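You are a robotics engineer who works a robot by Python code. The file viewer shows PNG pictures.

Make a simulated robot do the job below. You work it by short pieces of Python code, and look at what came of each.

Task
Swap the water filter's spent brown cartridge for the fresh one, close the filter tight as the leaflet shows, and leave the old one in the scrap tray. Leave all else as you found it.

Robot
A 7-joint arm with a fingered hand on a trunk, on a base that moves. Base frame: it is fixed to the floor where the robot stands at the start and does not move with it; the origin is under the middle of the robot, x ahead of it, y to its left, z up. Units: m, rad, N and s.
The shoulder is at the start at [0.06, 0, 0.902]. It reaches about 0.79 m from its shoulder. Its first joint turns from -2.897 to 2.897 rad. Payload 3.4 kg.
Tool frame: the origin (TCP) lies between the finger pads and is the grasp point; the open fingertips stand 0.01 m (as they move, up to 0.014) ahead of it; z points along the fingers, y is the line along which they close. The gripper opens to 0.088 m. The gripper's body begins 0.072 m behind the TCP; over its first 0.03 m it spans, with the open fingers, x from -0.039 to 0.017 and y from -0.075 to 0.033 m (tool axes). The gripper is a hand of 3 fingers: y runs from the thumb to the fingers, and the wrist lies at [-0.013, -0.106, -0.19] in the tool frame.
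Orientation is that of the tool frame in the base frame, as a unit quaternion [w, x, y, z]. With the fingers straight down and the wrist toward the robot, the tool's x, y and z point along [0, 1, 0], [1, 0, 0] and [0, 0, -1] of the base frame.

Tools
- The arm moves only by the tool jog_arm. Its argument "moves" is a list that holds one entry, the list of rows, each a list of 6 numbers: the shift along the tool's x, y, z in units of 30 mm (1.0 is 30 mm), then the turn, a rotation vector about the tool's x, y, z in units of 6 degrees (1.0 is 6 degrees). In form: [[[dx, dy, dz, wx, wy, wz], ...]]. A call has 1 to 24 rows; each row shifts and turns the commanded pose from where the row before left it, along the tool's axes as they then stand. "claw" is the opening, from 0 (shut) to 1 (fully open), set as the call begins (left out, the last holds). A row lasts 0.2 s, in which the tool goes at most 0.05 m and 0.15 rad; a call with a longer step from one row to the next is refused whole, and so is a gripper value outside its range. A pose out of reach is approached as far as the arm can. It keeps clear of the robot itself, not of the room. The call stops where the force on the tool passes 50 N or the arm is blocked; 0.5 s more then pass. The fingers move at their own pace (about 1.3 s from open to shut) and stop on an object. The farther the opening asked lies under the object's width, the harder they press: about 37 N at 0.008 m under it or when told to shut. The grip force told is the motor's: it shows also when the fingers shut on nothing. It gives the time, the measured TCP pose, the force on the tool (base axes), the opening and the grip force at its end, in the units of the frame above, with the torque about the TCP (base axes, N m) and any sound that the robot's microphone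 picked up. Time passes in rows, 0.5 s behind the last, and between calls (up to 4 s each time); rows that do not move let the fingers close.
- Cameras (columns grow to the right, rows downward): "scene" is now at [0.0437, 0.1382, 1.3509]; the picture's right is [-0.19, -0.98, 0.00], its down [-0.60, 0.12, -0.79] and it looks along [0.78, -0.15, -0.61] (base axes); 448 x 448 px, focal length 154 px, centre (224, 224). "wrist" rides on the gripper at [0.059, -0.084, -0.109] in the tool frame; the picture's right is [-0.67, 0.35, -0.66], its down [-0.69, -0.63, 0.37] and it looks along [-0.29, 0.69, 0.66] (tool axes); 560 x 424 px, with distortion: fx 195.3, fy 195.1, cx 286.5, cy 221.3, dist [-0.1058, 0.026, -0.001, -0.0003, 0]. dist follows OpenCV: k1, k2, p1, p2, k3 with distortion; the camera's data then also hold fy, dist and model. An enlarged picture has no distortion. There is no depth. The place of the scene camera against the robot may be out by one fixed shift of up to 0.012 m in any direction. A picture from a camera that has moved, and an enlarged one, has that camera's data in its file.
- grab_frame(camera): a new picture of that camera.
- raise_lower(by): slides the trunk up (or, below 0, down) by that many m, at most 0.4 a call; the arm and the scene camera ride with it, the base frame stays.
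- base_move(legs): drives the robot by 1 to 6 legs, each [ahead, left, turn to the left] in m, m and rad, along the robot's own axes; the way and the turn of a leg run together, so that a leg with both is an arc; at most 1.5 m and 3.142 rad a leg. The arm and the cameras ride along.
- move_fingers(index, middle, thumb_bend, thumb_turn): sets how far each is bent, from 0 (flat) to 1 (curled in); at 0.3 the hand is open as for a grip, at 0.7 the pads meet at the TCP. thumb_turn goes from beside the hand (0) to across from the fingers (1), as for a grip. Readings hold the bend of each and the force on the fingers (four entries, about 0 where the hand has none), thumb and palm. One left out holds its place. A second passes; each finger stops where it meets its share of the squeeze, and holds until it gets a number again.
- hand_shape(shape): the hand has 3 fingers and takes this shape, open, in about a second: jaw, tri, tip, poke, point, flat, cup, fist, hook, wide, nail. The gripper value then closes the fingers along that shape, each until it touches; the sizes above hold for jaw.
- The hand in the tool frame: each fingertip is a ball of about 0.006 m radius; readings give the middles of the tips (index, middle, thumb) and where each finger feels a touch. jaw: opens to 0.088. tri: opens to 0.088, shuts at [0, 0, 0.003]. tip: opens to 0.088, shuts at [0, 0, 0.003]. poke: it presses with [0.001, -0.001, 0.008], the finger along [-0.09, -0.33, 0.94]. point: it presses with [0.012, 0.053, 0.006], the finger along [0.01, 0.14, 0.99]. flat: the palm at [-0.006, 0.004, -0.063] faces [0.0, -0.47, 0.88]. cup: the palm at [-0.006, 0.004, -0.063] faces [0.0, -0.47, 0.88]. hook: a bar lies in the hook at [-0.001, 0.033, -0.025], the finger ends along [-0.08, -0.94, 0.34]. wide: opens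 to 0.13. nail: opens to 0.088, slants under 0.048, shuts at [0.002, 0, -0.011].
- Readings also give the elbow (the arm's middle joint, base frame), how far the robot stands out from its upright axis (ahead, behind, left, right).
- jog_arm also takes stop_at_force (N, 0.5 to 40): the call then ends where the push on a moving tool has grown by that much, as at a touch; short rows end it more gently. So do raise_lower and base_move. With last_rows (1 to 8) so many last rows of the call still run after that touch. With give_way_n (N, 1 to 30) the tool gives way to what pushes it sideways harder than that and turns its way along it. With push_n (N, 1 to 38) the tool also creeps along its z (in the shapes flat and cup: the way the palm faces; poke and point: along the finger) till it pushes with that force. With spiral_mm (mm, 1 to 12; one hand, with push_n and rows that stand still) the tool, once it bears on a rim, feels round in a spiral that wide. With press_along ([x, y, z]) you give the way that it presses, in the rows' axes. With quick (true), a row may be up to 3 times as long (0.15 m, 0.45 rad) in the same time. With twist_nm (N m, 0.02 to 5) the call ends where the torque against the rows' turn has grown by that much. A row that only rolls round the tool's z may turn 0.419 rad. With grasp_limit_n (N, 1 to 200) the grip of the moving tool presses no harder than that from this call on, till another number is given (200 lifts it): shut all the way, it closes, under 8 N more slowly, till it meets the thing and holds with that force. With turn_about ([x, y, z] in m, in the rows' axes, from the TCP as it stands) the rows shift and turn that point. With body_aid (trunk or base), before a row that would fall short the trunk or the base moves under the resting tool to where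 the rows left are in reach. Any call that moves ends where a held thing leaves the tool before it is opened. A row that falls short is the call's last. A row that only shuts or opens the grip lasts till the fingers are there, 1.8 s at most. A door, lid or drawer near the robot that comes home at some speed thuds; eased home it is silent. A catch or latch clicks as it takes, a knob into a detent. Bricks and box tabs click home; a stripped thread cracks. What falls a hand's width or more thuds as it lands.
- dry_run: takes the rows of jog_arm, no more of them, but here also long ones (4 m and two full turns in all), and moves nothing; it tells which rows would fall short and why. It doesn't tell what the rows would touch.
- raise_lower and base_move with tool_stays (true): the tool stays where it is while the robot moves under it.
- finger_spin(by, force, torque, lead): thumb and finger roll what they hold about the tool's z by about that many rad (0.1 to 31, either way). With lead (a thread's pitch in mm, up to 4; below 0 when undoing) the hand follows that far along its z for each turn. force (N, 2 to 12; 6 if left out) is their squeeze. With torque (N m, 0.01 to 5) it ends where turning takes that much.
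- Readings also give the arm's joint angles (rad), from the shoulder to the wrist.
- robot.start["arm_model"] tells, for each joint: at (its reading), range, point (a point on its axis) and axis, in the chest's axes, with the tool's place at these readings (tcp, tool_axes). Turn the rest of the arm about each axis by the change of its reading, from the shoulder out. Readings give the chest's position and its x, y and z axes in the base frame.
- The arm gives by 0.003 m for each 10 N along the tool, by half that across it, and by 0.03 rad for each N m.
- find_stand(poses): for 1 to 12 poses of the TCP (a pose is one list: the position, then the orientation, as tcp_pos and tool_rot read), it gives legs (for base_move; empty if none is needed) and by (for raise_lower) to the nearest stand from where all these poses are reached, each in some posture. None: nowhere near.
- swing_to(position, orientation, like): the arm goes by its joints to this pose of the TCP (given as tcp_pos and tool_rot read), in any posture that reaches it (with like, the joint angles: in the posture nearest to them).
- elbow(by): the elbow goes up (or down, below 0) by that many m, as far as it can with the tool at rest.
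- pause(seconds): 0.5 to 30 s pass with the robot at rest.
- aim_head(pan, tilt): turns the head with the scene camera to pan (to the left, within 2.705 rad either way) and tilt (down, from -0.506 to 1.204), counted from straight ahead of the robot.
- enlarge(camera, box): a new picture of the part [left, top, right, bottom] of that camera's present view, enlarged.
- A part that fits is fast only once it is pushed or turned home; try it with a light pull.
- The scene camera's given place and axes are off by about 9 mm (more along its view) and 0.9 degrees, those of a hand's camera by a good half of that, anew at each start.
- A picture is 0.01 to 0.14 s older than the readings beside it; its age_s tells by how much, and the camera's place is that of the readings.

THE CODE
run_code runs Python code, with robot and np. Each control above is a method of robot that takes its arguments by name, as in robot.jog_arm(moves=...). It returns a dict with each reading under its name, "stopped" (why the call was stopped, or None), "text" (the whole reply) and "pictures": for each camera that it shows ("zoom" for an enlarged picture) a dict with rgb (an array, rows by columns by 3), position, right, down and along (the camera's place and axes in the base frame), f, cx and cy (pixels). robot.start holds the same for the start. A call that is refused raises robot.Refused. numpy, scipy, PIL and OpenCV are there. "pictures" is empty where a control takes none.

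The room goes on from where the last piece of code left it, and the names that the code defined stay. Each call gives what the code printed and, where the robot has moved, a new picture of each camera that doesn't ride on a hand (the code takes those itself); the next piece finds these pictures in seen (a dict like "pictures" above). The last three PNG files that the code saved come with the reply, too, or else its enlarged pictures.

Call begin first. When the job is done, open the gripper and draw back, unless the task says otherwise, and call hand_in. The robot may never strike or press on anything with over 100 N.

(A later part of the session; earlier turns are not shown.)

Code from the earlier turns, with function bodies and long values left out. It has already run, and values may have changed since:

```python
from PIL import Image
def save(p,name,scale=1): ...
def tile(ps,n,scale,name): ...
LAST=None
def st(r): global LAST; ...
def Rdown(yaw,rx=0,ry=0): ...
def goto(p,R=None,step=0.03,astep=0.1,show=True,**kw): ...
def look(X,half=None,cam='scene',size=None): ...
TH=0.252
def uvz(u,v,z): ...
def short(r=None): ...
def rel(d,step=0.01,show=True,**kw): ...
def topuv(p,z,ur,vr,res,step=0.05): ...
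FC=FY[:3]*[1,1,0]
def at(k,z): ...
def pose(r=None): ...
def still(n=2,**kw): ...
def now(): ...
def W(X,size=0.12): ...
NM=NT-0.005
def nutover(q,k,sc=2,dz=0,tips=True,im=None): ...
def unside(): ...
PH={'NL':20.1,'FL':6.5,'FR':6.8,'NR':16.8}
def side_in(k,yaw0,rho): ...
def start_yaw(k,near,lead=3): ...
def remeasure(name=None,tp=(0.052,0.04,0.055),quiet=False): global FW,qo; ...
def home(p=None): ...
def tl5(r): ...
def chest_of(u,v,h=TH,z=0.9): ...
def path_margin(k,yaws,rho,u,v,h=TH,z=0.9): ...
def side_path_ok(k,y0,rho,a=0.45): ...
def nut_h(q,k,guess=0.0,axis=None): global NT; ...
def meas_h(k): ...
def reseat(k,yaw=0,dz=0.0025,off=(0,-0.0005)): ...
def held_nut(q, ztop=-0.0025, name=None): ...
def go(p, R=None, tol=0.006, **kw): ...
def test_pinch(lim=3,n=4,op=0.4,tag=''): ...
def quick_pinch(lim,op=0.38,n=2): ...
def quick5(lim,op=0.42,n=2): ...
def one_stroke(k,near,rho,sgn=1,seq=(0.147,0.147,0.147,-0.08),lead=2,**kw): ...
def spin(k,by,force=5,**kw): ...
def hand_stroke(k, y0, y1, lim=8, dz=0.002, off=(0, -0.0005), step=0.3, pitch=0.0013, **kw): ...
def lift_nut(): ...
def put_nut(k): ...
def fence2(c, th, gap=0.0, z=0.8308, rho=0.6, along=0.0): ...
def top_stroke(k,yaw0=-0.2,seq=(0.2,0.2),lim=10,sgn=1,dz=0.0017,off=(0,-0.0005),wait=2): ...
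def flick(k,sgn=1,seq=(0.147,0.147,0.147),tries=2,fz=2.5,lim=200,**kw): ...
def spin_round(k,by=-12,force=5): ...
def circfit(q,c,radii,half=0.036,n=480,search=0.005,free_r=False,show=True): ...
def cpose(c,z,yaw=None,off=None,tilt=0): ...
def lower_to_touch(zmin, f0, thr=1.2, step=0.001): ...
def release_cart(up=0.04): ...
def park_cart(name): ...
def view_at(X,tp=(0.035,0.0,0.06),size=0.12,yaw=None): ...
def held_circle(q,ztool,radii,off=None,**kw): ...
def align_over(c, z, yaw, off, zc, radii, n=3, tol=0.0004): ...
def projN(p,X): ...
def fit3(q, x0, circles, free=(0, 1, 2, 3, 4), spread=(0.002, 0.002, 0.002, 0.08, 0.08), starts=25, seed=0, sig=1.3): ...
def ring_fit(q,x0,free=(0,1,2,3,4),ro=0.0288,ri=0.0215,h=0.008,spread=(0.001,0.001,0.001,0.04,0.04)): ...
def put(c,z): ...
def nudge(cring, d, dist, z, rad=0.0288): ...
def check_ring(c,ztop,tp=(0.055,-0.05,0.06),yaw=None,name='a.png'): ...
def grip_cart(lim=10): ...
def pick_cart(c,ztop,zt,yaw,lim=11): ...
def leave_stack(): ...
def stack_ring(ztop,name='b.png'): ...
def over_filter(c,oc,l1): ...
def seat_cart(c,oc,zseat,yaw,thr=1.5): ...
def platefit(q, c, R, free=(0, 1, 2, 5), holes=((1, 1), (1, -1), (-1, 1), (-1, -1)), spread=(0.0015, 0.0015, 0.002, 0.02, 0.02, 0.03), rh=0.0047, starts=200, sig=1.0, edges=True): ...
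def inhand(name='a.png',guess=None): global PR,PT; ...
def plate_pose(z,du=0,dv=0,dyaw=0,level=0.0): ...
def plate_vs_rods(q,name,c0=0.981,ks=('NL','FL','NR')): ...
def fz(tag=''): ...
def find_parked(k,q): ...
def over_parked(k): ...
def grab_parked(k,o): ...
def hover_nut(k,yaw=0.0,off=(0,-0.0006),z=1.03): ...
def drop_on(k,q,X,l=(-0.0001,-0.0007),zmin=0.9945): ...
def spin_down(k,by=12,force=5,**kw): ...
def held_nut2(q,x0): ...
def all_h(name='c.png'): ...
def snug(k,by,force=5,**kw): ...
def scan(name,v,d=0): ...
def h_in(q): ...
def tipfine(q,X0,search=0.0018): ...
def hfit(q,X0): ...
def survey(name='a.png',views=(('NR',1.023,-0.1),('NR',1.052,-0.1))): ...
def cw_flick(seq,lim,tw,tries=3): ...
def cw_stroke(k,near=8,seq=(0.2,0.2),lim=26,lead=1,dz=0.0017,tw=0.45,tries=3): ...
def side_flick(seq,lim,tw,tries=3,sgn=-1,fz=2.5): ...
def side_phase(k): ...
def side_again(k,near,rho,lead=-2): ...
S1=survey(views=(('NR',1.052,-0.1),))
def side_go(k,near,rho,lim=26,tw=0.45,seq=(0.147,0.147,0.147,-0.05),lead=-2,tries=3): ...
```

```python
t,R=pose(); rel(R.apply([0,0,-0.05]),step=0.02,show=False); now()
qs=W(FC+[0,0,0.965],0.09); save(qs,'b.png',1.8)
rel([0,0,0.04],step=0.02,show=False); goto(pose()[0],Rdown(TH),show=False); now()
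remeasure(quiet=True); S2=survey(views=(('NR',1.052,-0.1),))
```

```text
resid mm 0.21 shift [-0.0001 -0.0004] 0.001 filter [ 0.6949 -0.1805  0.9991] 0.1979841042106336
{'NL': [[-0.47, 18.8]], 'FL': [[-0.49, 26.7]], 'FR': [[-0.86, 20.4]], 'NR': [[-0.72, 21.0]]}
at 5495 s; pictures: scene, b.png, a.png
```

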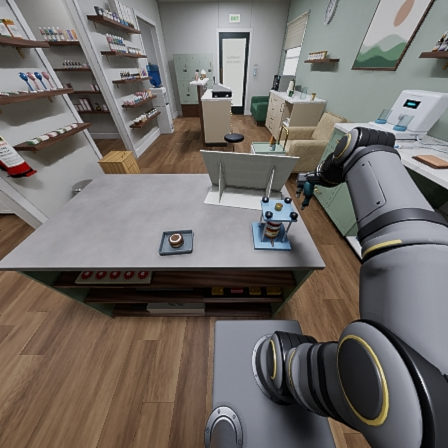

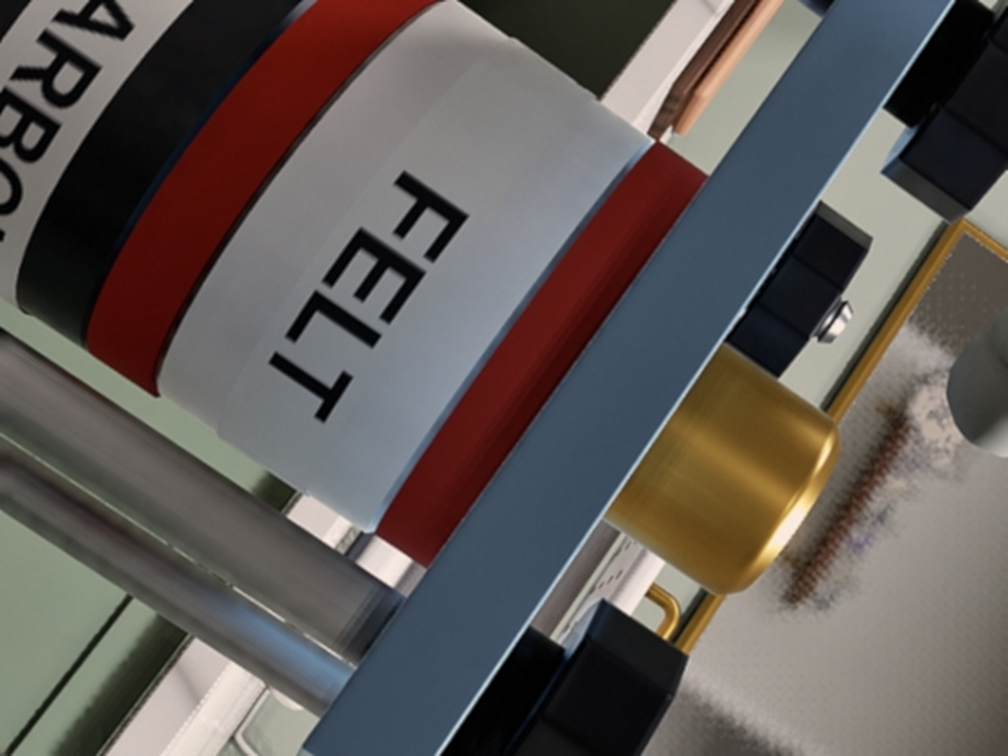

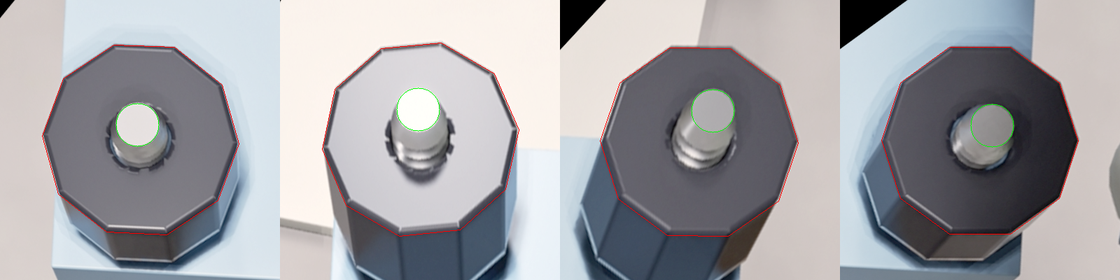

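```python
for k in S2: PH[k]=S2[k][0][1]
def check_all():
    global SL
    unside(); remeasure(quiet=True); SL=survey(views=(('NR',1.052,-0.1),))
    print('turned',{k:round((PH[k]-SL[k][0][1]+10)%36-10,1) for k in SL})
    for k in SL: PH[k]=SL[k][0][1]
home(); res=side_go('FL',0,-1.33)
if res is not None: check_all()
```

```text
home [0.024, -0.236, 0.148, 1.649, -0.058, 1.086, 0.147] None
FL yaw 3.6
10 every row is in reach
t5512 uvz [ 0.7395 -0.1386  0.9919] rot [-0.041 -1.33  -0.053] F [0.6, 0.2, -0.6] M [0.0, -0.02, 0.0] gap 0.044 grip 0.0 ff [0.0, 0.0, 0.1, 0.0, 0.0, 0.0]
   >> mean force: [0.07, -0.49, 0.13]
Ft [-1.  -1.   2.8] Mz 0.04 grip 26.0 [23.8, 0.0, 25.0] tips [[-1.0, 16.0, 3.0], [0.0, -17.0, 2.0]] touch [[0.0, 14.0, 2.0], [-0.0, -14.0, 1.0]]  
yaw -0.28 Ft [-1.7  3.4  3.5] Mz 0.13 g 25.8 [27.0, 0.0, 23.8] tips [[2, 14, 3], [-7, -2, -49], [0, -16, 3]] touch [[1, 13, 2], [0, -14, 3]]  
True
yaw -0.28 Ft [-0.2  0.4 -0.1] Mz 0.01 g 0.1 [0.0, 0.0, 0.1] tips [[0, 28, 4], [-6, -4, -40], [0, -30, 2]] touch []  
resid mm 0.1 shift [-0.0004 -0.0004] 0.001 filter [ 0.6948 -0.1806  0.9991] 0.1982787292984143
{'NL': [[-0.6, 18.6]], 'FL': [[-0.47, 13.6]], 'FR': [[-0.98, 20.6]], 'NR': [[-0.83, 20.8]]}
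turned {'NL': np.float64(0.2), 'FL': np.float64(13.1), 'FR': np.float64(-0.2), 'NR': np.float64(0.2)}
at 5532 s; pictures: scene, c.png, a.png
```

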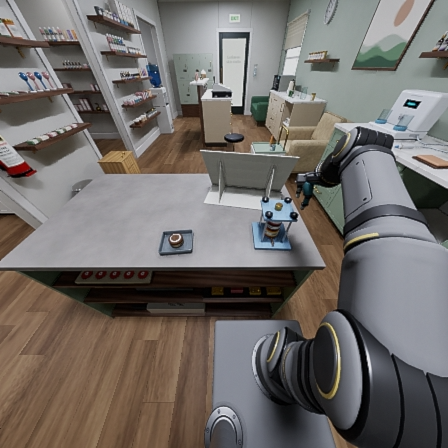

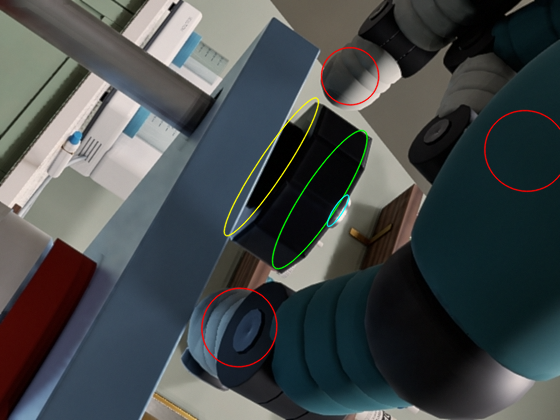

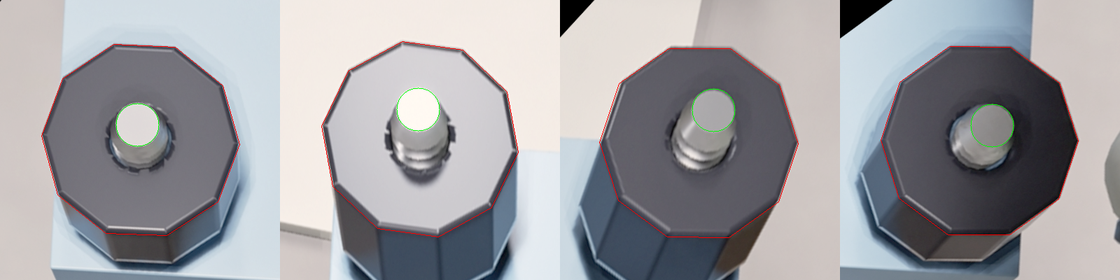

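```python
home(); res=side_go('FL',20,-1.33)
if res is not None: check_all()
```

```text
home [0.113, -0.237, 0.216, 1.642, -0.023, 1.089, 0.12] None
FL yaw 26.5
10 every row is in reach
t5551 uvz [ 0.7383 -0.1385  0.992 ] rot [-0.307 -1.305 -0.392] F [0.4, 0.4, -0.1] M [-0.01, 0.0, 0.01] gap 0.0442 grip 0.1 ff [0.1, 0.0, 0.1, 0.0, 0.0, 0.0]
   >> mean force: [-0.01, 0.15, -0.24]
Ft [-1.3  0.6  1.4] Mz -0.04 grip 25.9 [24.6, 0.0, 24.0] tips [[1.0, 17.0, 3.0], [0.0, -16.0, 2.0]] touch [[0.0, 14.0, 2.0], [-0.0, -13.0, 1.0]]  
yaw 0.06 Ft [0.1 2.9 1.7] Mz 0.27 g 25.9 [25.4, 0.0, 23.4] tips [[0, 15, 2], [-7, -2, -49], [0, -18, 2]] touch [[0, 12, 3], [0, -14, 2]]  
True
yaw 0.06 Ft [-0.1 -0.2  0.1] Mz -0.01 g 0.0 [0.1, 0.0, 0.0] tips [[0, 28, 3], [-7, -4, -41], [0, -29, 3]] touch []  
resid mm 0.36 shift [-0.0006 -0.0008] -0.001 filter [ 0.6947 -0.1808  0.9991] 0.1980544083908222
{'NL': [[-0.49, 18.7]], 'FL': [[-0.44, 13.6]], 'FR': [[-0.87, 20.5]], 'NR': [[-0.83, 20.7]]}
turned {'NL': np.float64(-0.1), 'FL': np.float64(0.0), 'FR': np.float64(0.1), 'NR': np.float64(0.1)}
at 5571 s; pictures: scene, c.png, a.png
```

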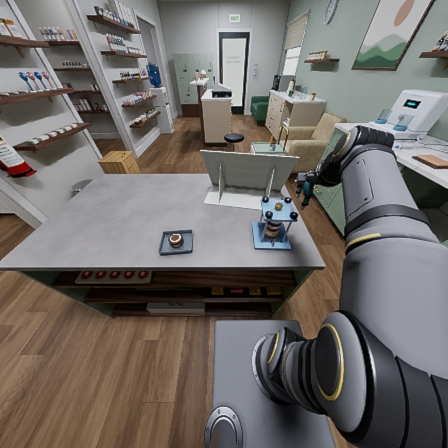

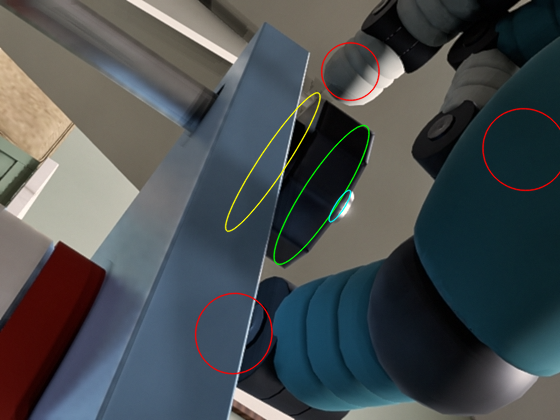

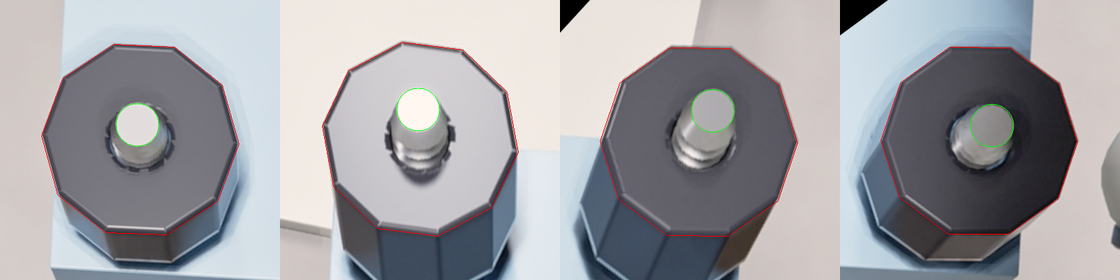

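```python
home(); res=side_go('NL',15,-1.33,lim=30,tw=0.42)
if res is not None: check_all()
```

```text
home [0.096, -0.234, 0.204, 1.637, -0.031, 1.094, 0.124] None
NL yaw 31.6
10 every row is in reach
t5590 uvz [ 0.6542 -0.1343  0.992 ] rot [-0.366 -1.294 -0.467] F [-0.6, -0.2, 0.8] M [0.04, 0.02, 0.02] gap 0.0446 grip 0.0 ff [0.1, 0.1, 0.0, 0.0, 0.0, 0.1]
   >> mean force: [0.15, 0.29, -0.38]
Ft [-0.3  0.4  0.8] Mz 0.0 grip 30.4 [27.8, 0.0, 27.7] tips [[1.0, 16.0, 3.0], [-0.0, -16.0, 2.0]] touch [[-1.0, 14.0, 3.0], [-0.0, -13.0, 2.0]]  
yaw 0.14 Ft [-2.2  2.7  6.9] Mz 0.34 g 29.8 [28.2, 0.0, 28.5] tips [[0, 15, 2], [-6, -2, -49], [-1, -17, 2]] touch [[-1, 12, 4], [1, -14, 0]]  
True
yaw 0.14 Ft [0.2 0.2 0.2] Mz -0.01 g 0.1 [0.0, 0.1, 0.1] tips [[-1, 29, 3], [-7, -2, -40], [0, -29, 1]] touch []  
resid mm 0.07 shift [0.0001 0.0003] -0.002 filter [ 0.6947 -0.1807  0.9991] 0.1976979989521496
{'NL': [[-0.49, 18.1]], 'FL': [[-0.45, 13.6]], 'FR': [[-0.92, 20.2]], 'NR': [[-0.89, 20.6]]}
turned {'NL': np.float64(0.6), 'FL': np.float64(0.0), 'FR': np.float64(0.3), 'NR': np.float64(0.1)}
at 5611 s; pictures: scene, c.png, a.png
```

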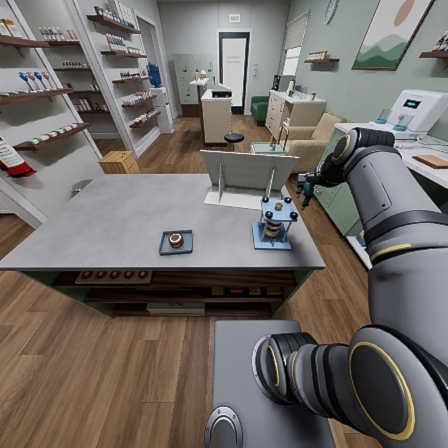

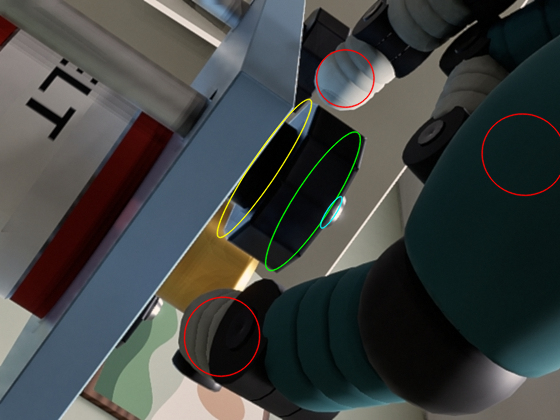

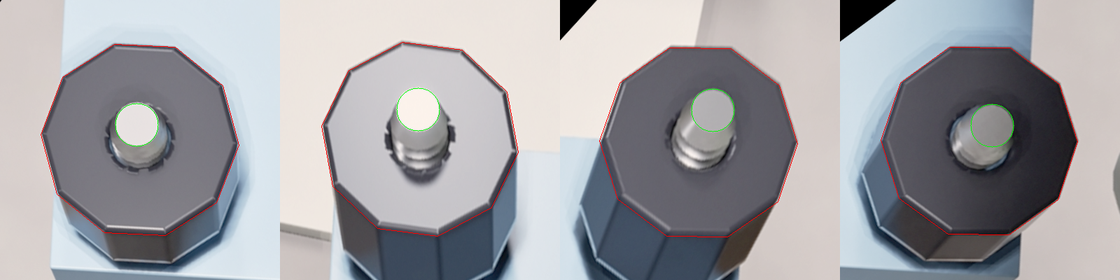

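```python
home(); res=side_go('NR',0,1.33,lim=26,tw=0.45,lead=-3)
if res is not None: check_all()
```

```text
home [0.019, -0.232, 0.143, 1.641, -0.052, 1.091, 0.143] None
NR yaw -3.5
11 every row is in reach
t5630 uvz [ 0.6509 -0.2225  0.9913] rot [-0.04   1.329  0.051] F [0.6, 0.4, 0.5] M [-0.02, 0.03, -0.02] gap 0.0438 grip 0.1 ff [0.0, 0.0, 0.0, 0.0, 0.1, 0.0]
   >> mean force: [-0.03, -0.05, 0.06]
Ft [0.4 0.5 2.1] Mz -0.02 grip 26.5 [24.1, 0.1, 24.2] tips [[1.0, 16.0, 3.0], [0.0, -17.0, 2.0]] touch [[1.0, 14.0, 3.0], [0.0, -14.0, 1.0]]  
yaw -0.38 Ft [ 1.4 -2.1 -0.5] Mz 0.33 g 25.7 [26.7, 0.0, 29.0] tips [[0, 17, 4], [-6, -2, -49], [-2, -14, 2]] touch [[0, 15, 3], [-1, -12, 2]]  
True
yaw -0.38 Ft [ 0.   0.3 -0. ] Mz 0.01 g 0.0 [0.0, 0.0, 0.0] tips [[0, 28, 5], [-7, -3, -40], [0, -29, 3]] touch []  
phase seen 21.3 rod off [1.1 0.5]
resid mm 0.17 shift [-0.0007  0.0002] -0.0 filter [ 0.6946 -0.1807  0.9991] 0.1976823028630045
{'NL': [[-0.51, 18.1]], 'FL': [[-0.65, 13.3]], 'FR': [[-0.88, 20.5]], 'NR': [[-0.85, 20.8]]}
turned {'NL': np.float64(0.0), 'FL': np.float64(0.3), 'FR': np.float64(-0.3), 'NR': np.float64(-0.2)}
at 5649 s; pictures: scene, c.png, b.png, a.png
```

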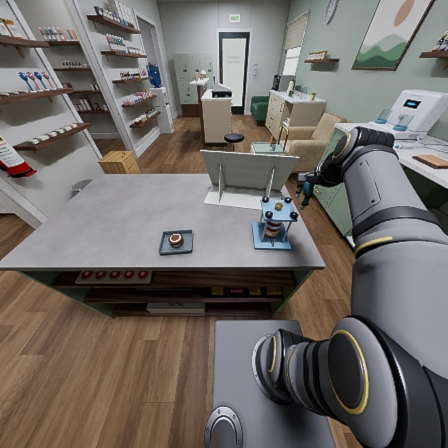

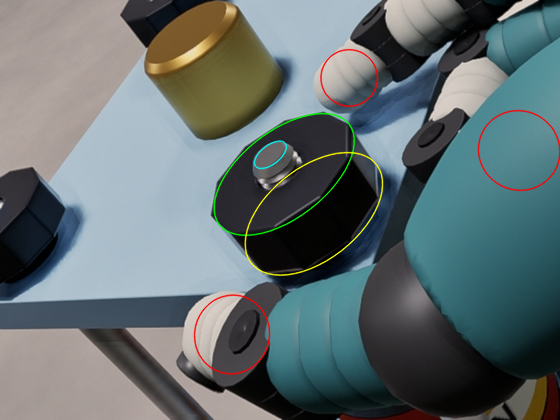

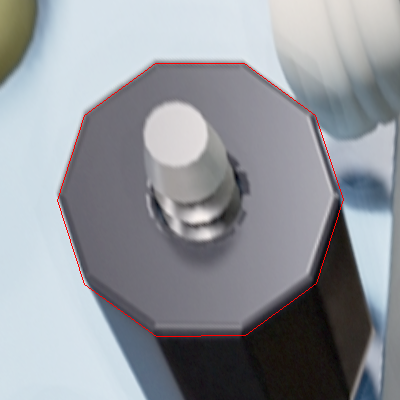

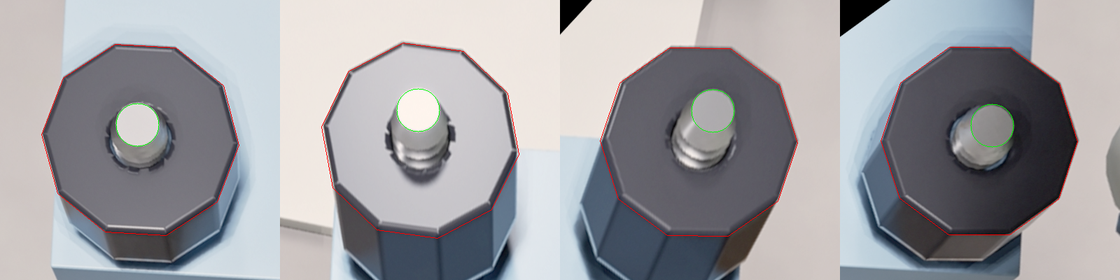

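```python
home(); res=side_go('FL',20,-1.33,lim=30,tw=0.42,lead=-3)
if res is not None: check_all()
```

```text
home [0.119, -0.239, 0.22, 1.644, -0.023, 1.087, 0.12] None
FL yaw 25.2
10 every row is in reach
t5666 uvz [ 0.7382 -0.1386  0.9922] rot [-0.291 -1.308 -0.373] F [0.3, 0.0, 0.8] M [0.0, -0.02, 0.01] gap 0.0446 grip 0.1 ff [0.1, 0.0, 0.0, 0.1, 0.0, 0.0]
   >> mean force: [-0.09, 0.32, -0.27]
Ft [-1.   0.7  2.5] Mz 0.05 grip 30.1 [27.2, 0.0, 26.5] tips [[1.0, 16.0, 3.0], [-0.0, -16.0, 2.0]] touch [[-1.0, 14.0, 1.0], [0.0, -12.0, 1.0]]  
yaw 0.04 Ft [-1.   0.9  2. ] Mz 0.32 g 29.7 [29.6, 0.0, 28.1] tips [[0, 14, 2], [-7, -3, -49], [-2, -18, 2]] touch [[0, 12, 4], [0, -15, 3]]  
True
yaw 0.04 Ft [-0.   0.2 -0.3] Mz -0.02 g 0.1 [0.0, 0.0, 0.0] tips [[0, 28, 3], [-7, -3, -40], [0, -29, 1]] touch []  
resid mm 0.32 shift [-0.0006  0.0008] -0.0 filter [ 0.6944 -0.1805  0.9991] 0.19758614571545802
{'NL': [[-0.53, 18.2]], 'FL': [[-0.4, 13.7]], 'FR': [[-0.82, 20.5]], 'NR': [[-0.76, 21.1]]}
turned {'NL': np.float64(-0.1), 'FL': np.float64(-0.4), 'FR': np.float64(0.0), 'NR': np.float64(-0.3)}
at 5686 s; pictures: scene, c.png, a.png
```

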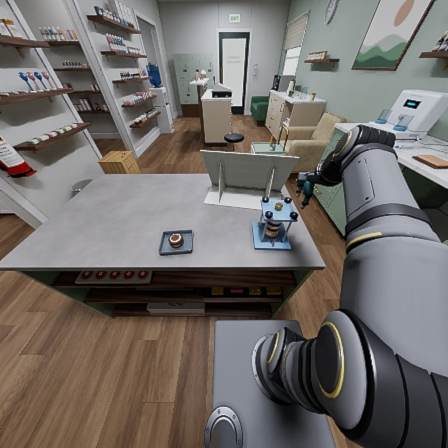

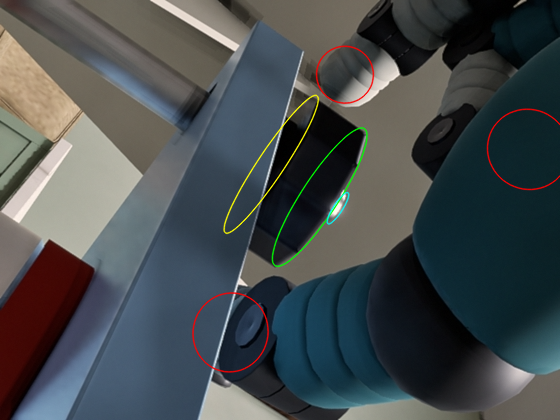

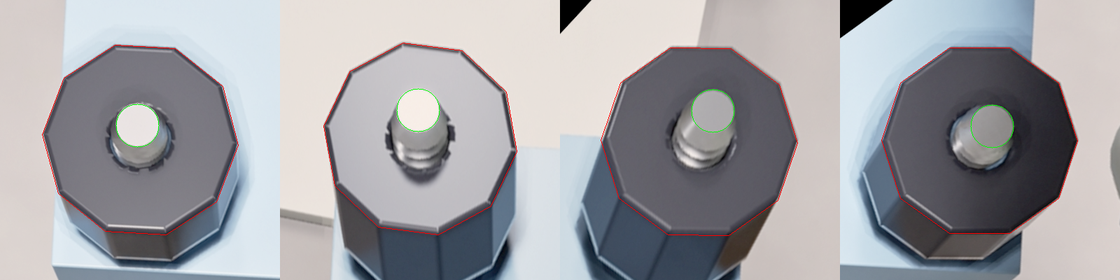

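```python
st(robot.hand_shape(shape='jaw')); still(3,claw=1.0,grasp_limit_n=200)
R=Rdown(TH); go(pose()[0]+[0,0,0.04],R); go(uvz(0.60,-0.30,1.14),R); now(); short()
ps=robot.grab_frame(camera='scene')['pictures']['scene']; p0=robot.start['pictures']['scene']
a=topuv(p0,0.82,(0.5,1.15),(-0.42,0.62),0.0012); b=topuv(ps,0.82,(0.5,1.15),(-0.42,0.62),0.0012)
Image.fromarray(np.vstack([np.asarray(a),np.asarray(b)])).save('a.png')
z1=look(FC+[0,0,0.91],size=0.3); z2=look(uvz(0.657,0.217,0.83),size=0.25); tile([z1,z2],2,1.3,'b.png'); save(p0,'c.png',1.6)
```

```text
t5691 uvz [ 0.6008 -0.2994  1.141 ] rot [0.001 0.001 0.001] F [0.2, -0.1, 0.2] M [0.03, 0.01, -0.02] gap 0.0826 grip 0.0 ff [0.0, 0.0, 0.0, 0.1, 0.1, 0.0]
   >> mean force: [-0.13, 0.11, 0.22]
at 5691 s; pictures: scene, a.png, b.png, c.png
```

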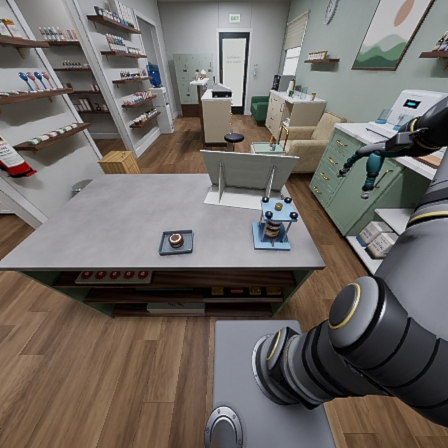

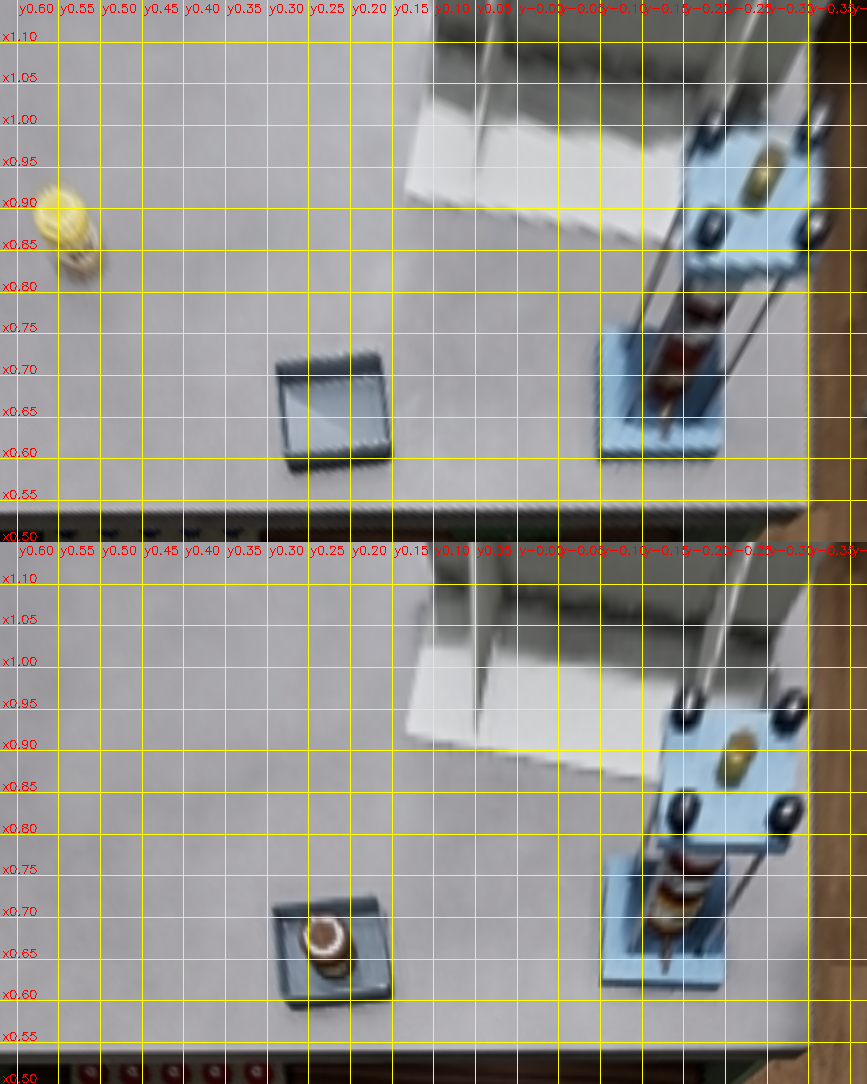

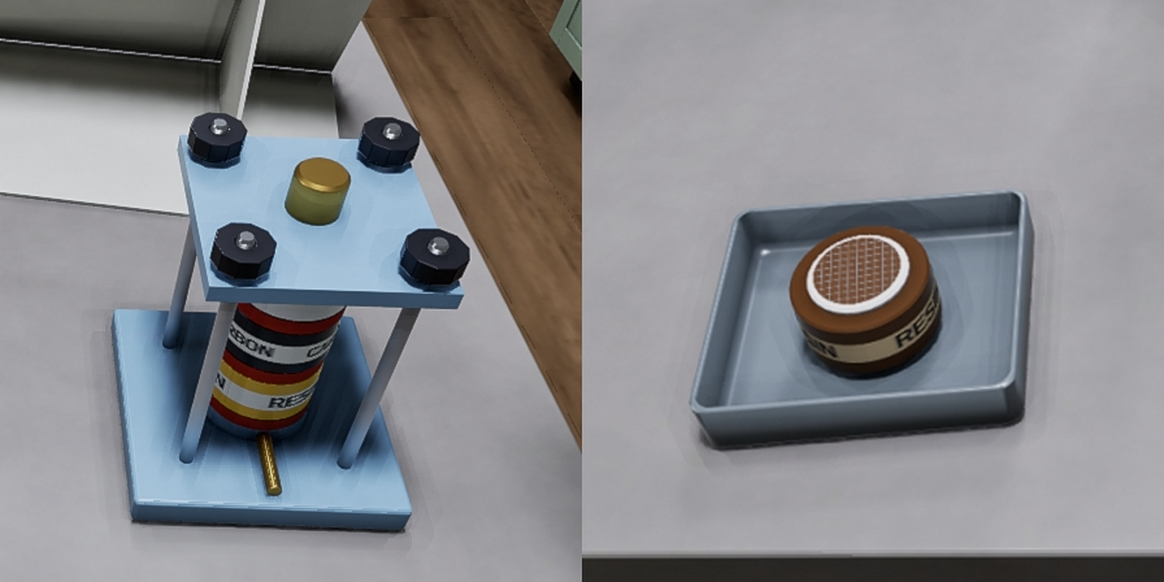

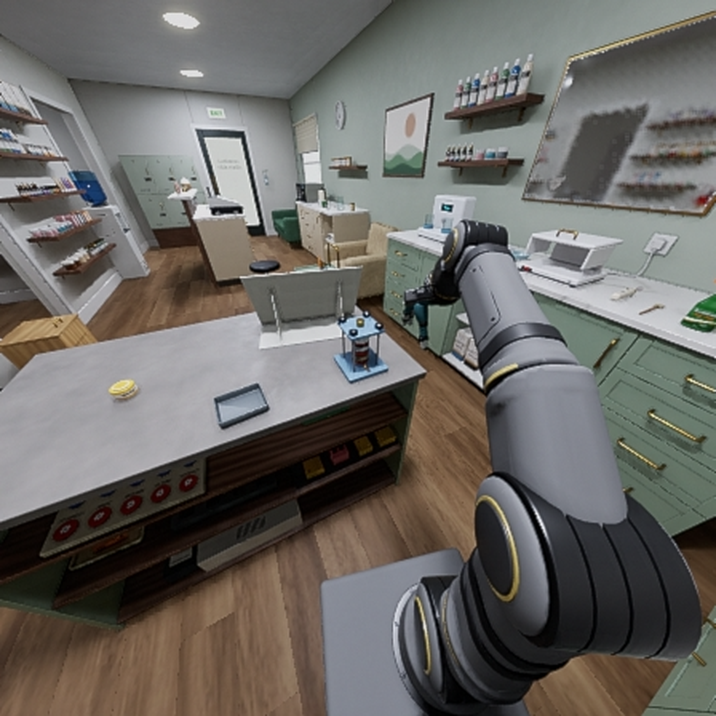

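Request:
hand_in()

```text
Handed in.
```

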